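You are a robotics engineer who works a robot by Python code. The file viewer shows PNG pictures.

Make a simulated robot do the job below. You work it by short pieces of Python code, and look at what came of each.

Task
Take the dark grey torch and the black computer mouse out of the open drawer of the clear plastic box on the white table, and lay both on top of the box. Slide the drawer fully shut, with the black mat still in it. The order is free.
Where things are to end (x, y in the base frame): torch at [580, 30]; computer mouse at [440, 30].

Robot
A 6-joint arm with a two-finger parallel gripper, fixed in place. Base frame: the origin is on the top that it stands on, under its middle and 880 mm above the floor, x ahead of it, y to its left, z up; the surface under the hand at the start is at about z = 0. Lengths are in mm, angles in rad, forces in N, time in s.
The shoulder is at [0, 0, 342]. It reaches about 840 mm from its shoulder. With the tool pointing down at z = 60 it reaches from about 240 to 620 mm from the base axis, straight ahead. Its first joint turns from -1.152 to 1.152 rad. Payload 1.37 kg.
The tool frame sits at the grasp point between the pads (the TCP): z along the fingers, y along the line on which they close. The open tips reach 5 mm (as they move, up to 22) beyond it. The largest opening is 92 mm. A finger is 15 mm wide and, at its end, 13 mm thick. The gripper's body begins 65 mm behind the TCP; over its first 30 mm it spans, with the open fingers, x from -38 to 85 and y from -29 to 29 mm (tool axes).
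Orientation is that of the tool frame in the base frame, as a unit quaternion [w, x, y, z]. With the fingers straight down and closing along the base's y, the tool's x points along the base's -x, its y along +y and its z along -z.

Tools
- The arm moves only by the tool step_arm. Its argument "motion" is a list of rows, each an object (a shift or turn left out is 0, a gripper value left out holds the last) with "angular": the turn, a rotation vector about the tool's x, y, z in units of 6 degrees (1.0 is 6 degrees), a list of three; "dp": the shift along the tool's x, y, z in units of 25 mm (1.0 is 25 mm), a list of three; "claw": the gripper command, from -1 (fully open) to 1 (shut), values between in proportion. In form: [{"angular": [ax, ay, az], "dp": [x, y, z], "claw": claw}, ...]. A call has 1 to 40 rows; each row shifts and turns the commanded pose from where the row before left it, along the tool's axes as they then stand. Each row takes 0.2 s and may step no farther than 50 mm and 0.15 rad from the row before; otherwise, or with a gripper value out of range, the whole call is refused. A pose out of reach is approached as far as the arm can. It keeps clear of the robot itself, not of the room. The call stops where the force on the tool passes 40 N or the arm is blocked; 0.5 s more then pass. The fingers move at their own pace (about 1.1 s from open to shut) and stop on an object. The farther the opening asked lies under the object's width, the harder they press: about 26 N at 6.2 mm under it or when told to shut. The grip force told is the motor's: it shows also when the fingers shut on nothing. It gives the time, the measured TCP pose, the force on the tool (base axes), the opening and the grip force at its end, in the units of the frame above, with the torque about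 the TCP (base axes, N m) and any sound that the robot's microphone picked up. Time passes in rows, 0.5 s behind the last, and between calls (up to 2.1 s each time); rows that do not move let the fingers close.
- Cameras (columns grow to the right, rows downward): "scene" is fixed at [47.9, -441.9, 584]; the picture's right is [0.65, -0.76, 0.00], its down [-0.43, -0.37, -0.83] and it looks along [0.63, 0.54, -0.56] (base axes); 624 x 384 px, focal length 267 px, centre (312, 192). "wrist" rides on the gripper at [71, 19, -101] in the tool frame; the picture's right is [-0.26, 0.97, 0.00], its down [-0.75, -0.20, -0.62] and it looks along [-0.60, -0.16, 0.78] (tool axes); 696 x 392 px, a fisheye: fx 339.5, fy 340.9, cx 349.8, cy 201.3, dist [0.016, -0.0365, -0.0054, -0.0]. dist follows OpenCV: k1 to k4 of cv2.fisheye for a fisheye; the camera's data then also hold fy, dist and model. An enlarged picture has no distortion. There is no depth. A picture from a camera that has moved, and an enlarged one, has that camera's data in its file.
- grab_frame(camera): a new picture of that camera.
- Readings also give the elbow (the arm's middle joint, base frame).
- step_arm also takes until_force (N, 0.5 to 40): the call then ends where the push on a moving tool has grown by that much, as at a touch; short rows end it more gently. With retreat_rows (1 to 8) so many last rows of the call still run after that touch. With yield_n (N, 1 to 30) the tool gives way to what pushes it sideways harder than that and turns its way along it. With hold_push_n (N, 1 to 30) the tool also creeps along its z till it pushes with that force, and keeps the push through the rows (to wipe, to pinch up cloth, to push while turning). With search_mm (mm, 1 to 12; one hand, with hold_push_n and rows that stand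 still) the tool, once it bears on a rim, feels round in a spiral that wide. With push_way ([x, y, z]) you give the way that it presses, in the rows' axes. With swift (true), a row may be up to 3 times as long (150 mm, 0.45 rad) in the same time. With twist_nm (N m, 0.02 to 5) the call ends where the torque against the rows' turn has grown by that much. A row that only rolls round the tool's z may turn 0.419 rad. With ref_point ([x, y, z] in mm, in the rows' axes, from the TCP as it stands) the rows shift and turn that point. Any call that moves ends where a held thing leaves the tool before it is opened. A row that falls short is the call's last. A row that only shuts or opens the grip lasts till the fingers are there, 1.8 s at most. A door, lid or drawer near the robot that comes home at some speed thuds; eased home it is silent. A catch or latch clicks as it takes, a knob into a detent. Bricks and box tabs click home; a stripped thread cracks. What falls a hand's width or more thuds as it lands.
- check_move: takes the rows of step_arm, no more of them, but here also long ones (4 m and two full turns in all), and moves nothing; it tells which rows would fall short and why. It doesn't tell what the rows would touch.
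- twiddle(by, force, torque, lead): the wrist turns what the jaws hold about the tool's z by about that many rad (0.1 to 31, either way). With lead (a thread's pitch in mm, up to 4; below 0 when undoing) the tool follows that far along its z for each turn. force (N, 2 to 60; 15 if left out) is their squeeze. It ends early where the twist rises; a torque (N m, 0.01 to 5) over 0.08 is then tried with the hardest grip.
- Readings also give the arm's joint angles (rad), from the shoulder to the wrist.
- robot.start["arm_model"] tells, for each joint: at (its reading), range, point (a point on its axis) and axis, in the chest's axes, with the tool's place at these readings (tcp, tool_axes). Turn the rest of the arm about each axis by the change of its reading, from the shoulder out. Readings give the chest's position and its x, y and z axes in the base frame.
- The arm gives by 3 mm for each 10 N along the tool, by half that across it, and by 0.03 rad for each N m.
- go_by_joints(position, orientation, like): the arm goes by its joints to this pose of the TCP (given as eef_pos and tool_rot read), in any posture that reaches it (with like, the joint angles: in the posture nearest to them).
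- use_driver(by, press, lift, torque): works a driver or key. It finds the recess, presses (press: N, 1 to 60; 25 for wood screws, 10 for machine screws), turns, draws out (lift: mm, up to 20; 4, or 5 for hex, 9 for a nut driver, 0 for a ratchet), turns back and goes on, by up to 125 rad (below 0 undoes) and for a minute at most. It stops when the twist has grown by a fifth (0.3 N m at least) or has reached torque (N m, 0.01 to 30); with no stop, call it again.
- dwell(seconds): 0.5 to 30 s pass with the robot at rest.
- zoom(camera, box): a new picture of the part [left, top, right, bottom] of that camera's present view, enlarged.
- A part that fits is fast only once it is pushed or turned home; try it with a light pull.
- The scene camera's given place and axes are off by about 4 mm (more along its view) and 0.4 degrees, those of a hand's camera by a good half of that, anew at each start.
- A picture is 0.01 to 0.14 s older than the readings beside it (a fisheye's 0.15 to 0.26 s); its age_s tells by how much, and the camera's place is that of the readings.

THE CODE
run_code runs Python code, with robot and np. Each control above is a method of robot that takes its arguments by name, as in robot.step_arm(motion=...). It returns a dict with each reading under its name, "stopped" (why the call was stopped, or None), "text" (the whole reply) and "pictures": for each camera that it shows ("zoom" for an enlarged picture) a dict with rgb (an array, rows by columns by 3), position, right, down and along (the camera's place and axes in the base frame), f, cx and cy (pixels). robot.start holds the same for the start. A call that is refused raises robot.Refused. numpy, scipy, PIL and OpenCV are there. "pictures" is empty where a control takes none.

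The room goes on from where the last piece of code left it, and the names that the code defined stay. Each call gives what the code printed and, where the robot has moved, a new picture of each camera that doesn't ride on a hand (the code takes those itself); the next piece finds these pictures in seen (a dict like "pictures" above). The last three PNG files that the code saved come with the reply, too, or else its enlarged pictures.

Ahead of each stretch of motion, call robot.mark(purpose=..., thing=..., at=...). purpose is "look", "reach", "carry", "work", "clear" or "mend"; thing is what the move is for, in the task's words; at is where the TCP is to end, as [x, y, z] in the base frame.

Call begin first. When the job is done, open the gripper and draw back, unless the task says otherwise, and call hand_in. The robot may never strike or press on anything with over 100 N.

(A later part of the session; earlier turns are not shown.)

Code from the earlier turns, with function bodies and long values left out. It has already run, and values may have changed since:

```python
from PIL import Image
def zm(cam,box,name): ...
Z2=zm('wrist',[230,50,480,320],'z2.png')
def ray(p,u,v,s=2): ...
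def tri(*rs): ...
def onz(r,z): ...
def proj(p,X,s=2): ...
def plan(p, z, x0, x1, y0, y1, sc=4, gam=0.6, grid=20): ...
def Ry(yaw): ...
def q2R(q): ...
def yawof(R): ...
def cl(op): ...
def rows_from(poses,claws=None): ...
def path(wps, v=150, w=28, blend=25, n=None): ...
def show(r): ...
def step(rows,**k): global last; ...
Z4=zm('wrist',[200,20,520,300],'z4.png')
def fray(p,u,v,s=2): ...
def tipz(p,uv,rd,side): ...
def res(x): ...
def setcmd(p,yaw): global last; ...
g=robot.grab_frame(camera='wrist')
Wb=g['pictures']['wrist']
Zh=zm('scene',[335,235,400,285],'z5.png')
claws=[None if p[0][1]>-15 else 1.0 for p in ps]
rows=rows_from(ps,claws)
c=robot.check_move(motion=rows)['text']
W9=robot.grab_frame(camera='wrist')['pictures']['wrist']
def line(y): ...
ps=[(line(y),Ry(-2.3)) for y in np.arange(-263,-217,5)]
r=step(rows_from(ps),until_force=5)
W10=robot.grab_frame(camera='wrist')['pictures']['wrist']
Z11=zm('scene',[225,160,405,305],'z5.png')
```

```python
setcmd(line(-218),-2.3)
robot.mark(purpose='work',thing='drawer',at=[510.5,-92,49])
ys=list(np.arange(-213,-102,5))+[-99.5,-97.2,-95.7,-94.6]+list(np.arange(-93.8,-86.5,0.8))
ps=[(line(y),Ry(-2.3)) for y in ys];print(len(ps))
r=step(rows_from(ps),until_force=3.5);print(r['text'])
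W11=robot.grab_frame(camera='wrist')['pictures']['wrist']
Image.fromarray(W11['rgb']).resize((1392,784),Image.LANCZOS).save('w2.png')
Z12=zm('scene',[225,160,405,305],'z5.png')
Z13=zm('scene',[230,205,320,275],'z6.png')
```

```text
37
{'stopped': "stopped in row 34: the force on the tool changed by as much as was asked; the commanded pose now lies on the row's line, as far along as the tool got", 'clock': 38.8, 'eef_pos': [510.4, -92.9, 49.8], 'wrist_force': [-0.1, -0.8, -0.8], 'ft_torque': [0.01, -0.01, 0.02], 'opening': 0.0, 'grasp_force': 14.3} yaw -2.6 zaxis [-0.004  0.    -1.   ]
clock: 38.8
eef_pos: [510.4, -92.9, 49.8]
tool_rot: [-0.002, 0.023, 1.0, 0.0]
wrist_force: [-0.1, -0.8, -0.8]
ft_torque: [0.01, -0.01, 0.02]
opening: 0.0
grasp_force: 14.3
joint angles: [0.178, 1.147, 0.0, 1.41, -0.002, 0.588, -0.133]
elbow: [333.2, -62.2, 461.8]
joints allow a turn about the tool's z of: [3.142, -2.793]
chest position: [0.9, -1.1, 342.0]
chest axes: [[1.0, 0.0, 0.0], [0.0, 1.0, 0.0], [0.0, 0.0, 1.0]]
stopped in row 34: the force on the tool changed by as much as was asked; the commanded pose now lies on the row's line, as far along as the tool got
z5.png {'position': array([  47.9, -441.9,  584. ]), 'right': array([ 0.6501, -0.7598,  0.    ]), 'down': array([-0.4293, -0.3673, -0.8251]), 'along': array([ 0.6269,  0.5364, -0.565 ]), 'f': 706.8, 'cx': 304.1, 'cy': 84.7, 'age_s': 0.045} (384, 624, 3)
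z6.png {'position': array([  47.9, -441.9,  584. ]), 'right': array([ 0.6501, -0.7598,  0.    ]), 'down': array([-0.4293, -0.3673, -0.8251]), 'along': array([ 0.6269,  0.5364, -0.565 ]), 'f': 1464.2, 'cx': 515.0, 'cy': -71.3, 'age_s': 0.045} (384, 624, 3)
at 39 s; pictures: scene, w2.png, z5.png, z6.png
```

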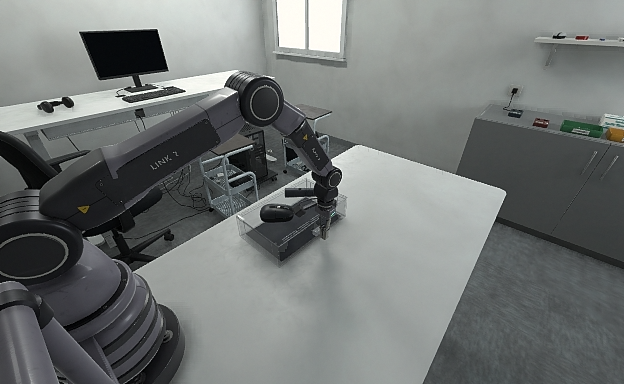

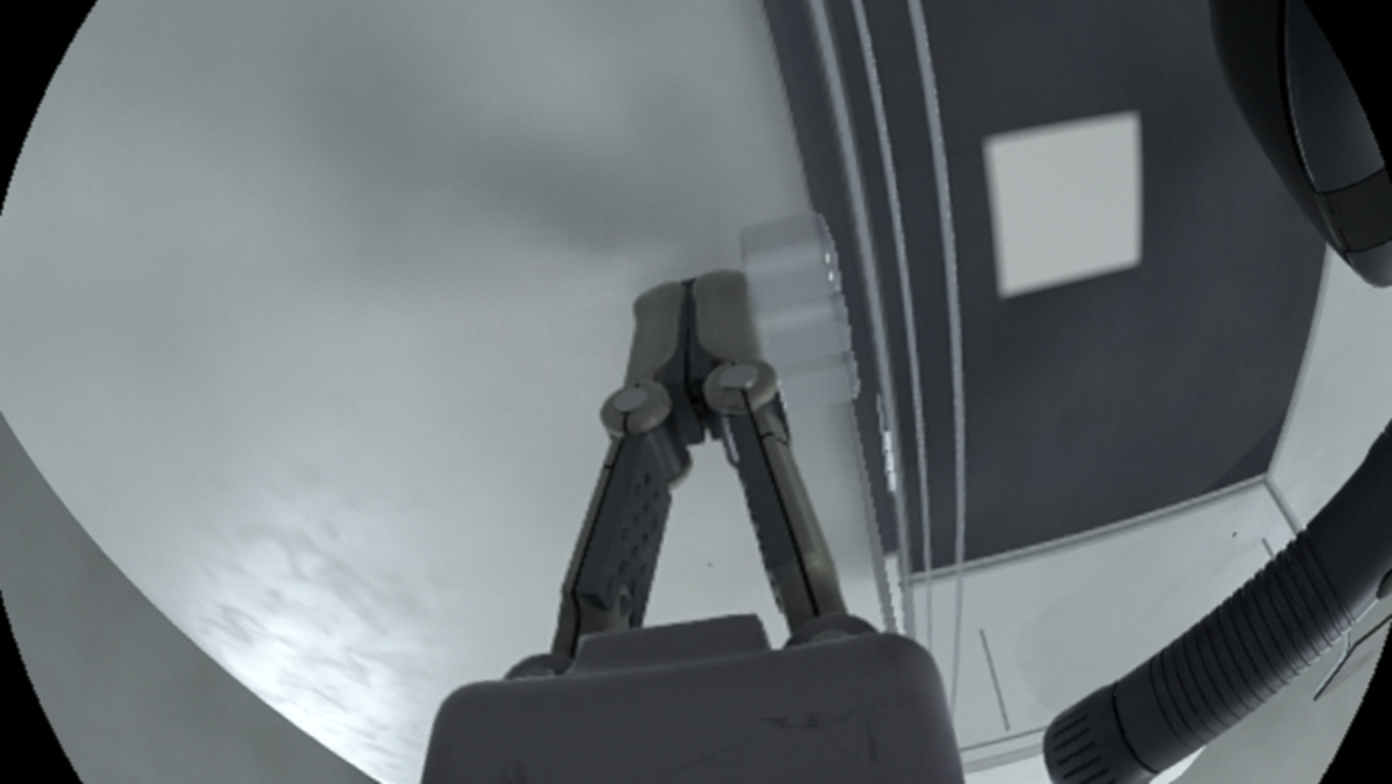

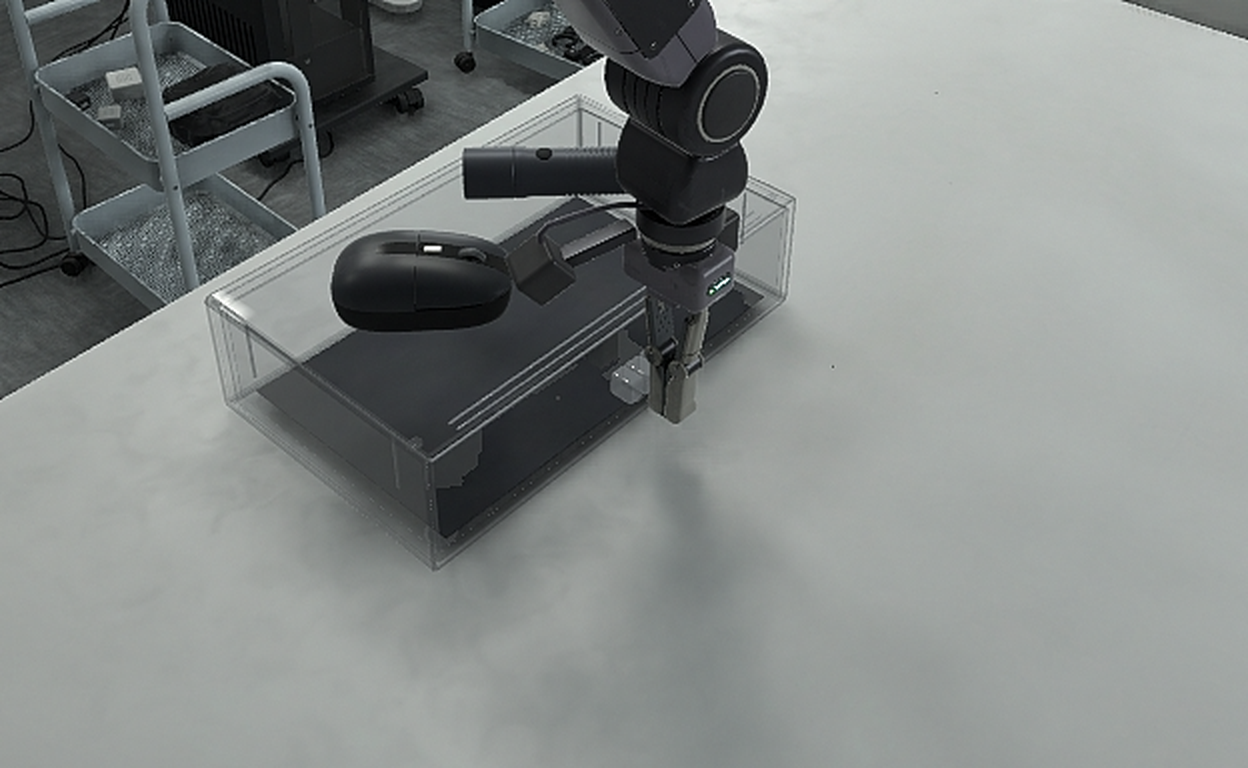

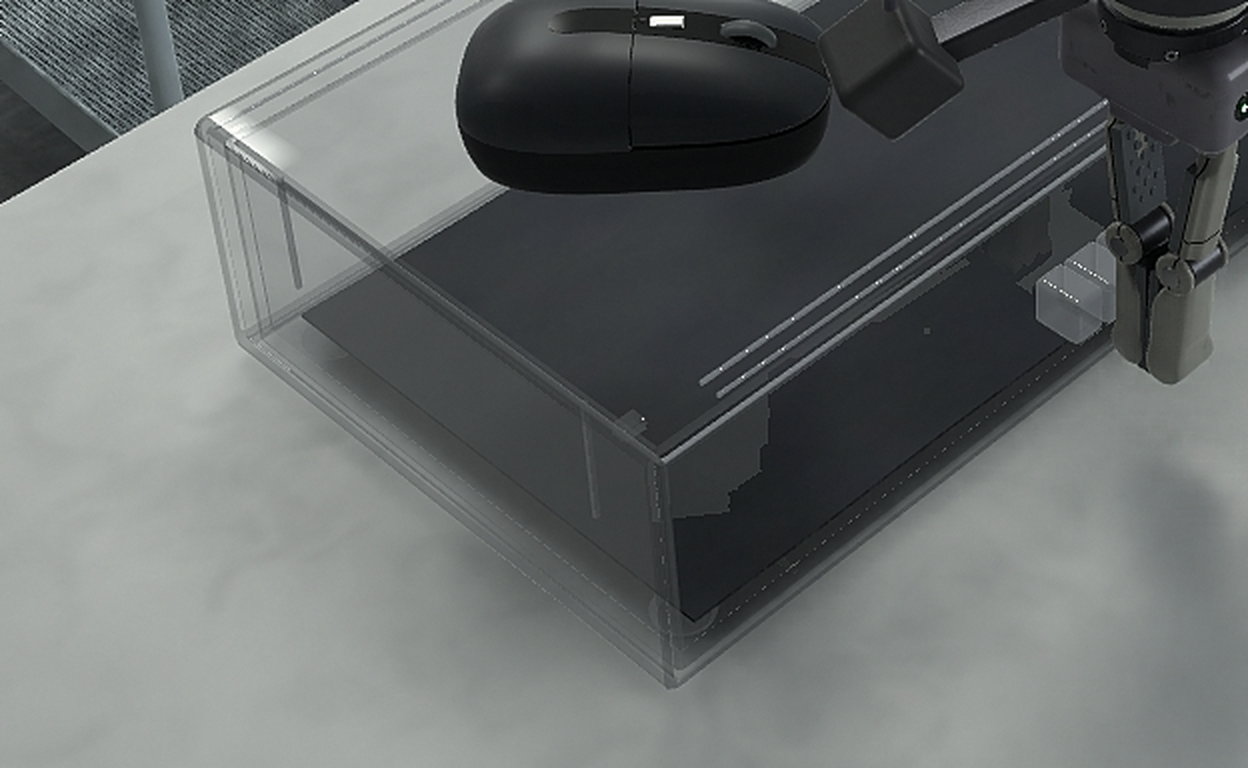

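```python
Z14=zm('wrist',[360,0,520,160],'z6.png')
Z15=zm('scene',[315,180,365,230],'z7.png')
print('drawer corner',onz(ray(Z13,664,461),74),'box corner top',onz(ray(Z13,655,456),81.5),'box corner bottom',onz(ray(Z13,672,689),0))
Image.fromarray(np.hstack([plan(Z14,z,440,500,-80,-40,sc=12,grid=5) for z in (74,81.5)])).save('p1.png')
print('mouse led',onz(ray(Z12,432,248),117),'before',onz(ray(Z11,433,248),117))
```

```text
z6.png {'position': array([441. , -68.8, 151.8]), 'right': array([ 0.3049,  0.9524, -0.0021]), 'down': array([ 0.7471, -0.2377,  0.6208]), 'along': array([ 0.5907, -0.1908, -0.784 ]), 'f': 1104.8, 'cx': -21.4, 'cy': 830.1, 'age_s': 0.186} (696, 696, 3)
z7.png {'position': array([  47.9, -441.9,  584. ]), 'right': array([ 0.6501, -0.7598,  0.    ]), 'down': array([-0.4293, -0.3673, -0.8251]), 'along': array([ 0.6269,  0.5364, -0.565 ]), 'f': 2049.8, 'cx': 97.0, 'cy': 92.2, 'age_s': 0.045} (384, 624, 3)
drawer corner [365.1 -56.4  74. ] box corner top [360.2 -59.3  81.5] box corner bottom [358.8 -58.3   0. ]
mouse led [447.  25. 117.] before [447.3  24.5 117. ]
at 39 s; pictures: z6.png, z7.png, p1.png
```

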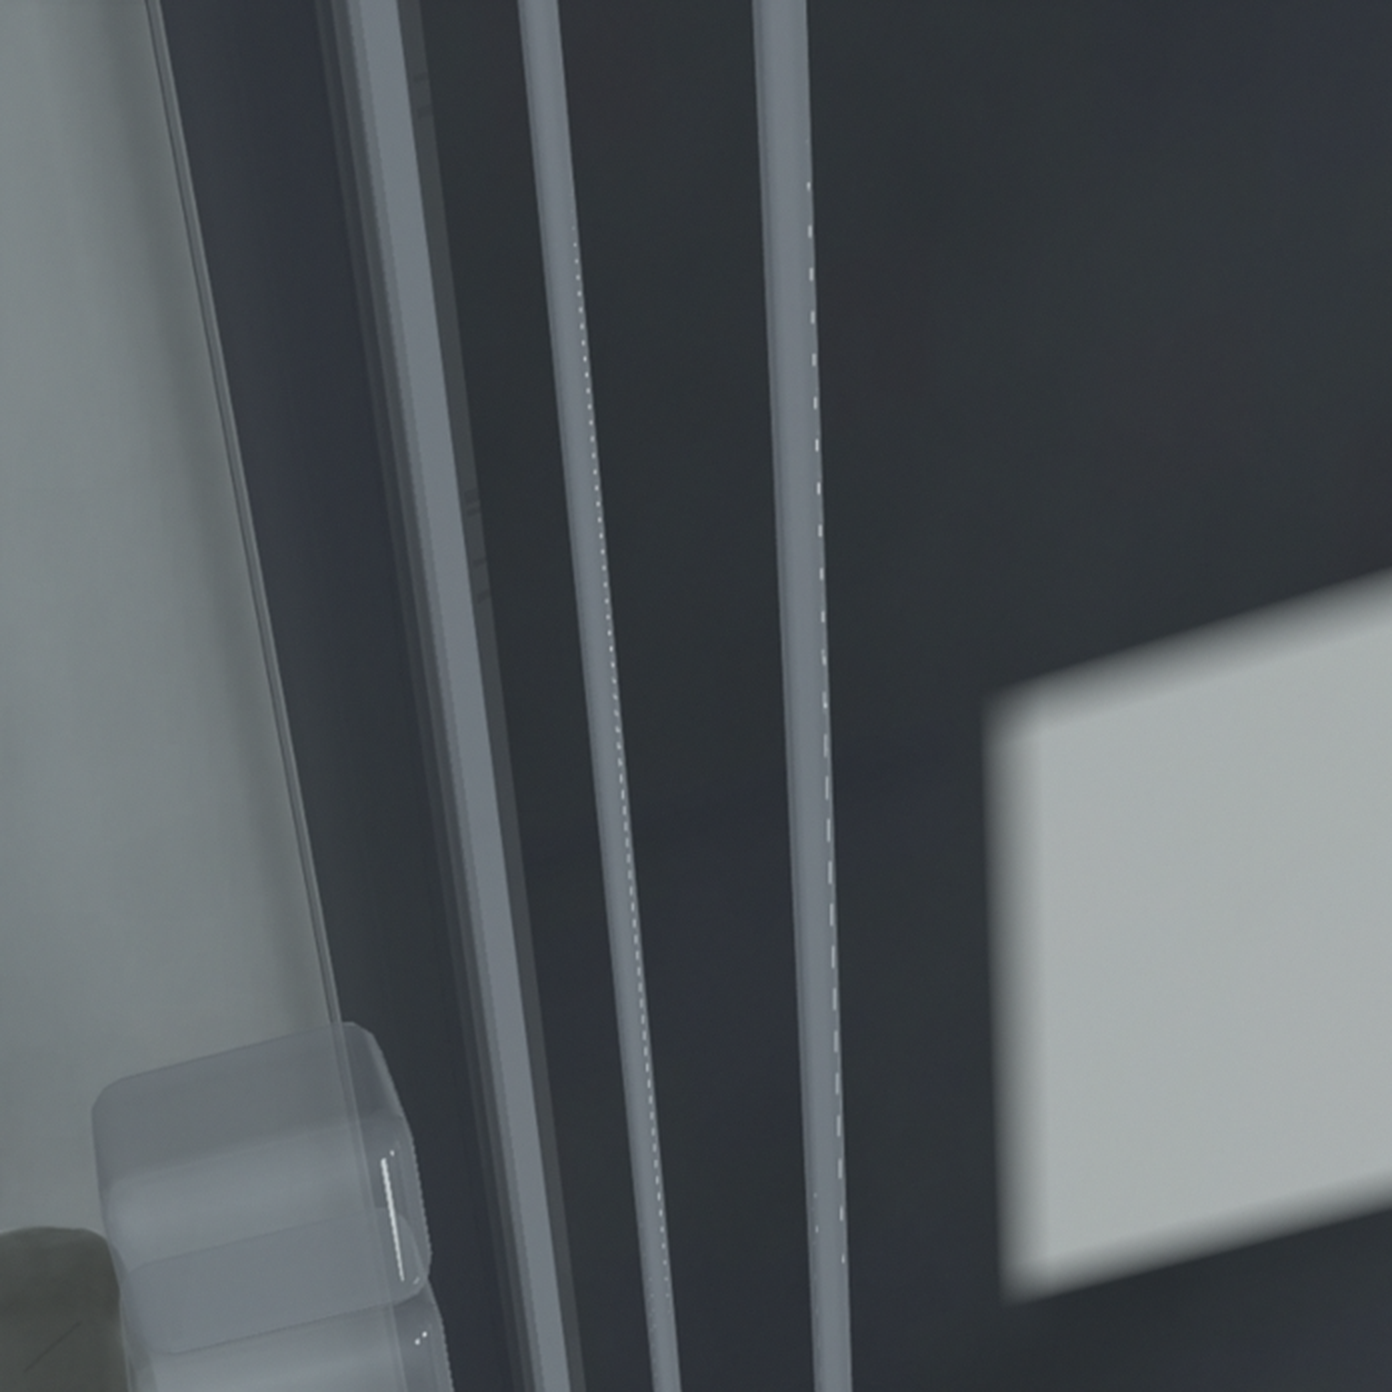

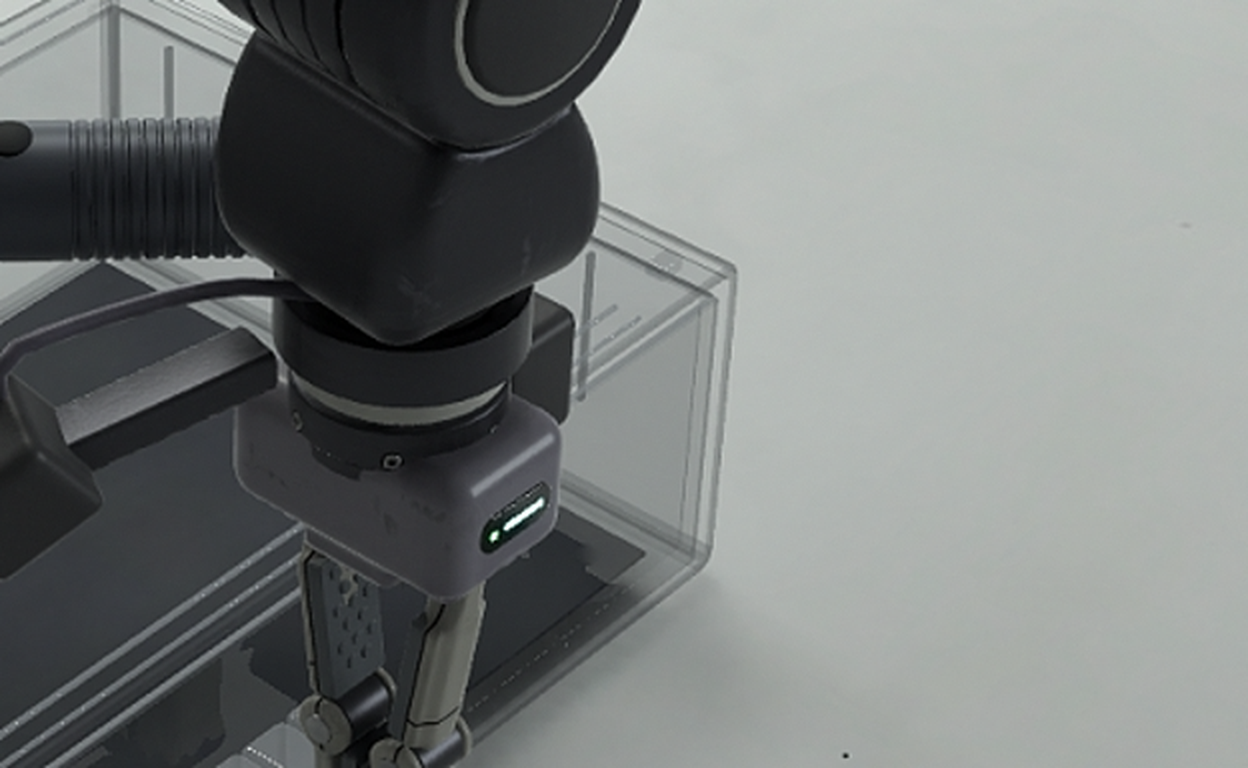

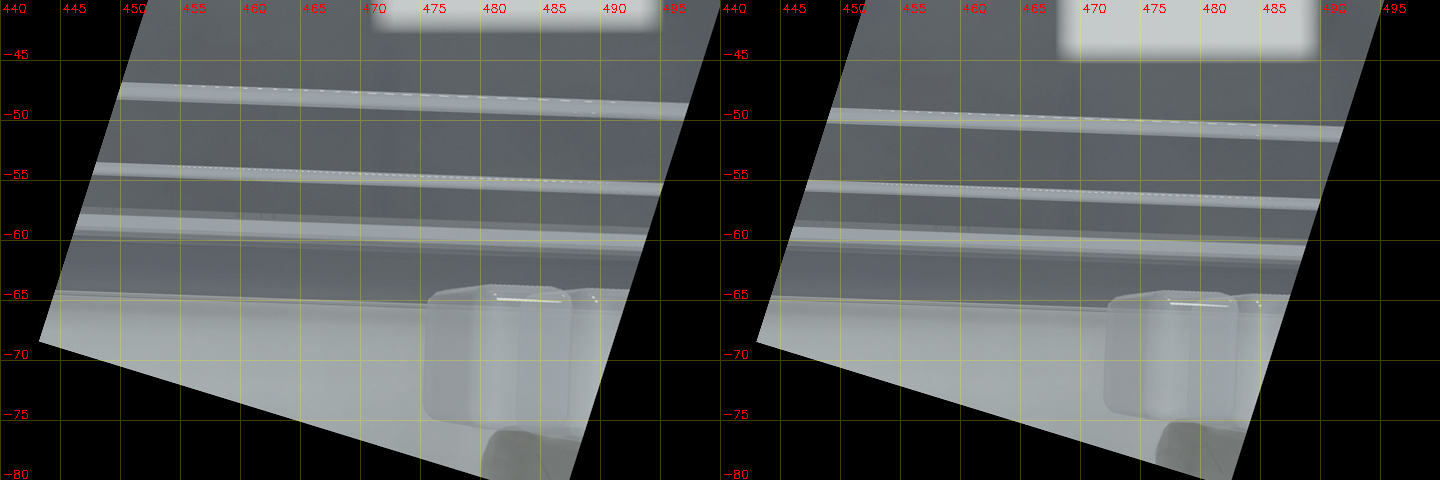

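```python
robot.mark(purpose='clear',thing='drawer',at=[490,-200,190])
ps=path([[509,-135,55,-2.3],[490,-200,190,-2.3]],v=130,blend=25)
claws=[None if p[0][1]>-145 else -1.0 for p in ps]
r=step(rows_from(ps,claws))
W12=robot.grab_frame(camera='wrist')['pictures']['wrist']
Image.fromarray(W12['rgb']).resize((1392,784),Image.LANCZOS).save('w2.png')
Z16=zm('scene',[225,165,365,275],'z5.png')
Image.fromarray(plan(Z16,97,340,680,-100,140,sc=3.5,gam=.8)).save('p1.png')
```

```text
{'stopped': None, 'clock': 41.4, 'eef_pos': [489.7, -199.9, 189.2], 'wrist_force': [0.6, 0.5, -0.1], 'ft_torque': [0.01, -0.05, 0.01], 'opening': 91.9, 'grasp_force': 0.1} yaw -2.1 zaxis [-0.002  0.002 -1.   ]
z5.png {'position': array([  47.9, -441.9,  584. ]), 'right': array([ 0.6501, -0.7599,  0.    ]), 'down': array([-0.4293, -0.3673, -0.8251]), 'along': array([ 0.6269,  0.5364, -0.565 ]), 'f': 931.7, 'cx': 371.3, 'cy': 94.3, 'age_s': 0.032} (384, 624, 3)
at 41 s; pictures: scene, w2.png, z5.png, p1.png
```

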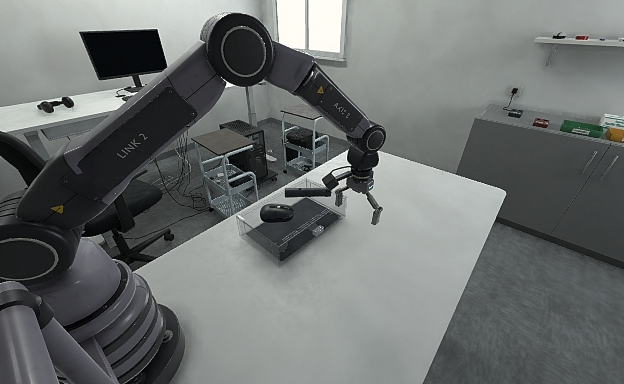

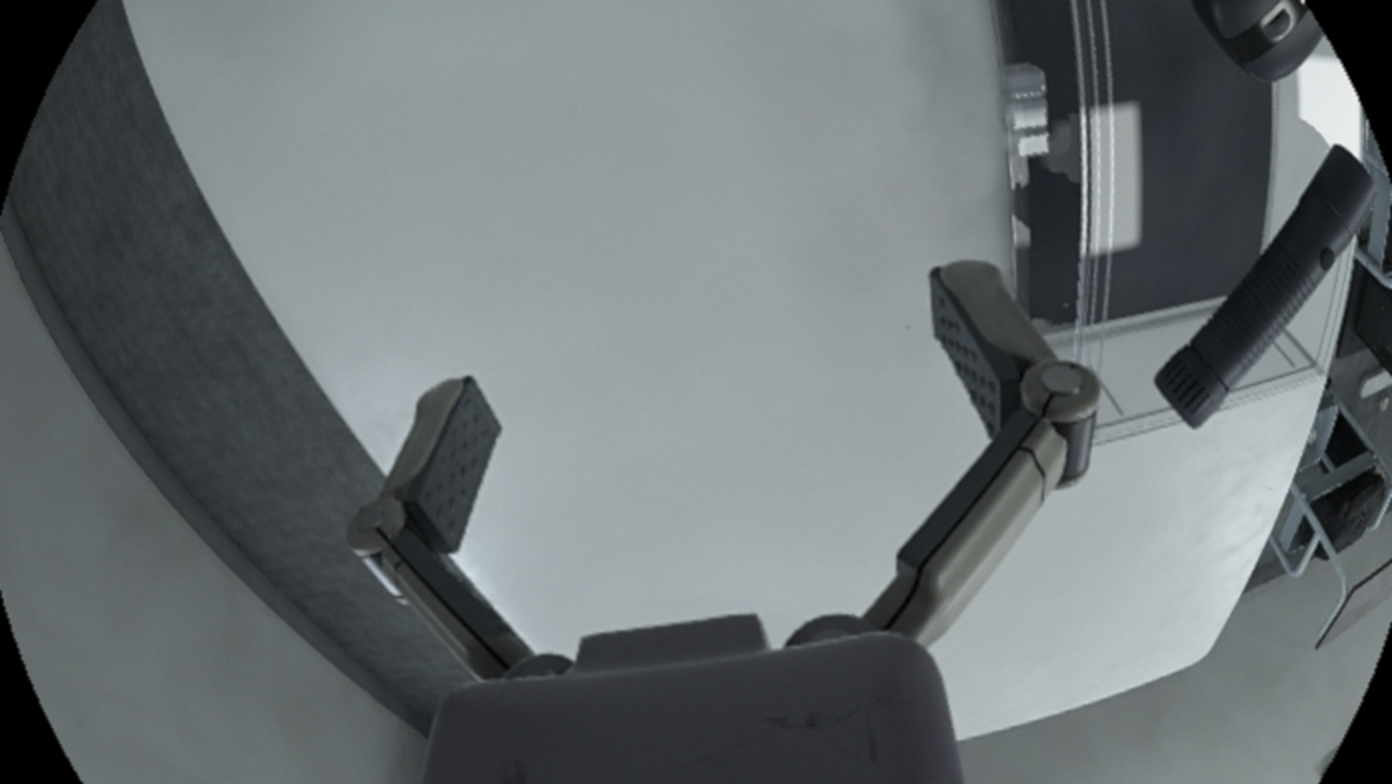

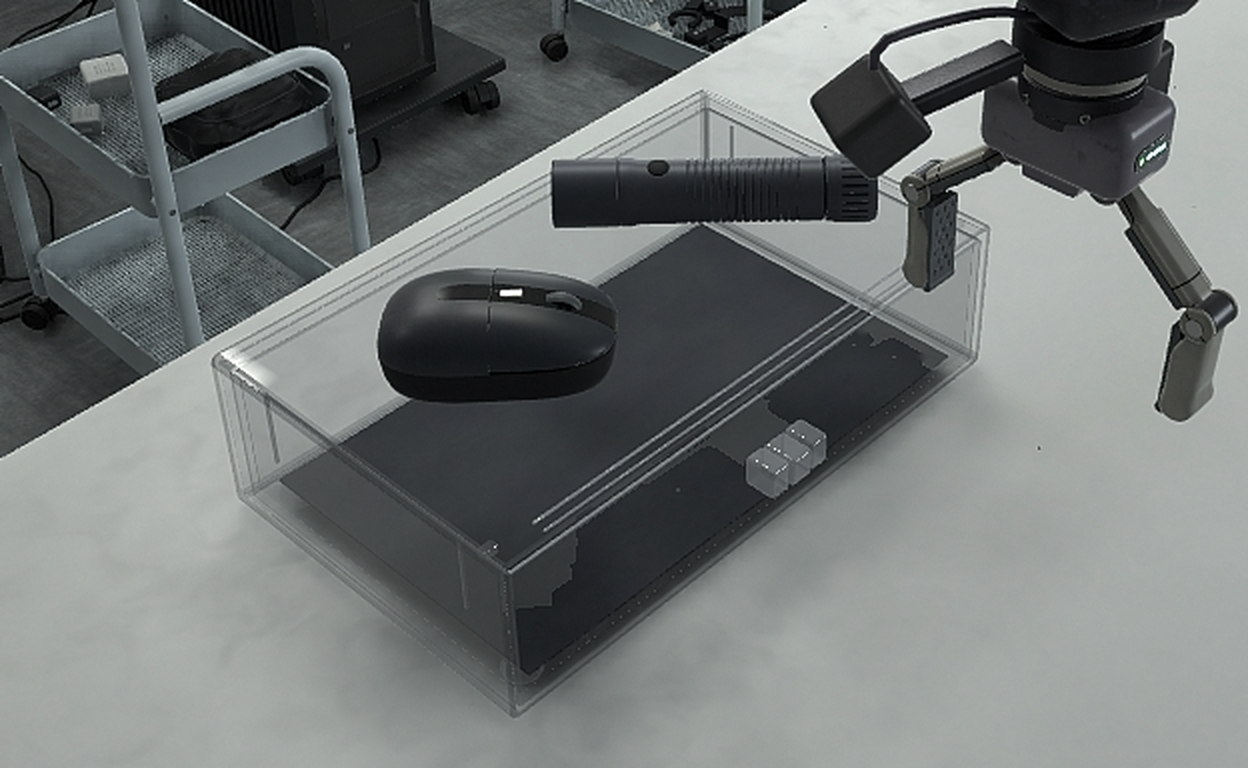

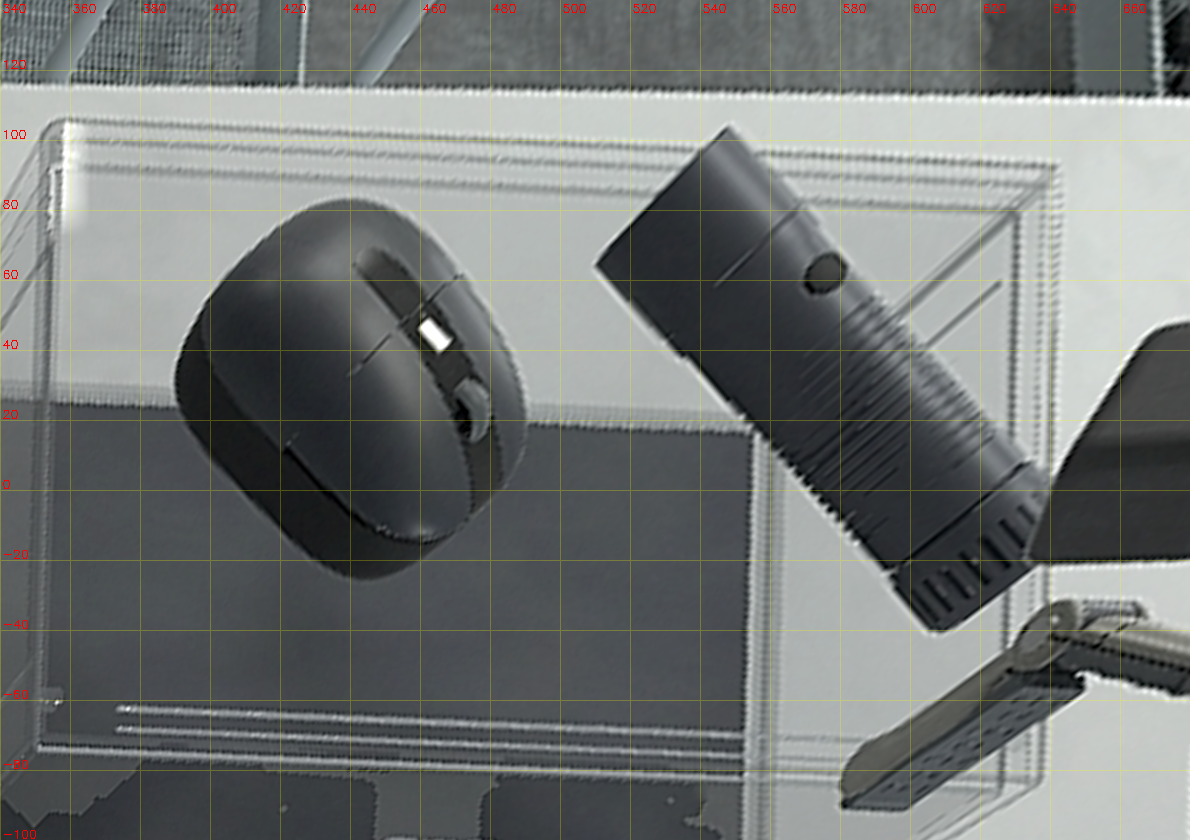

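Request:
hand_in()

```text
Handed in.
```

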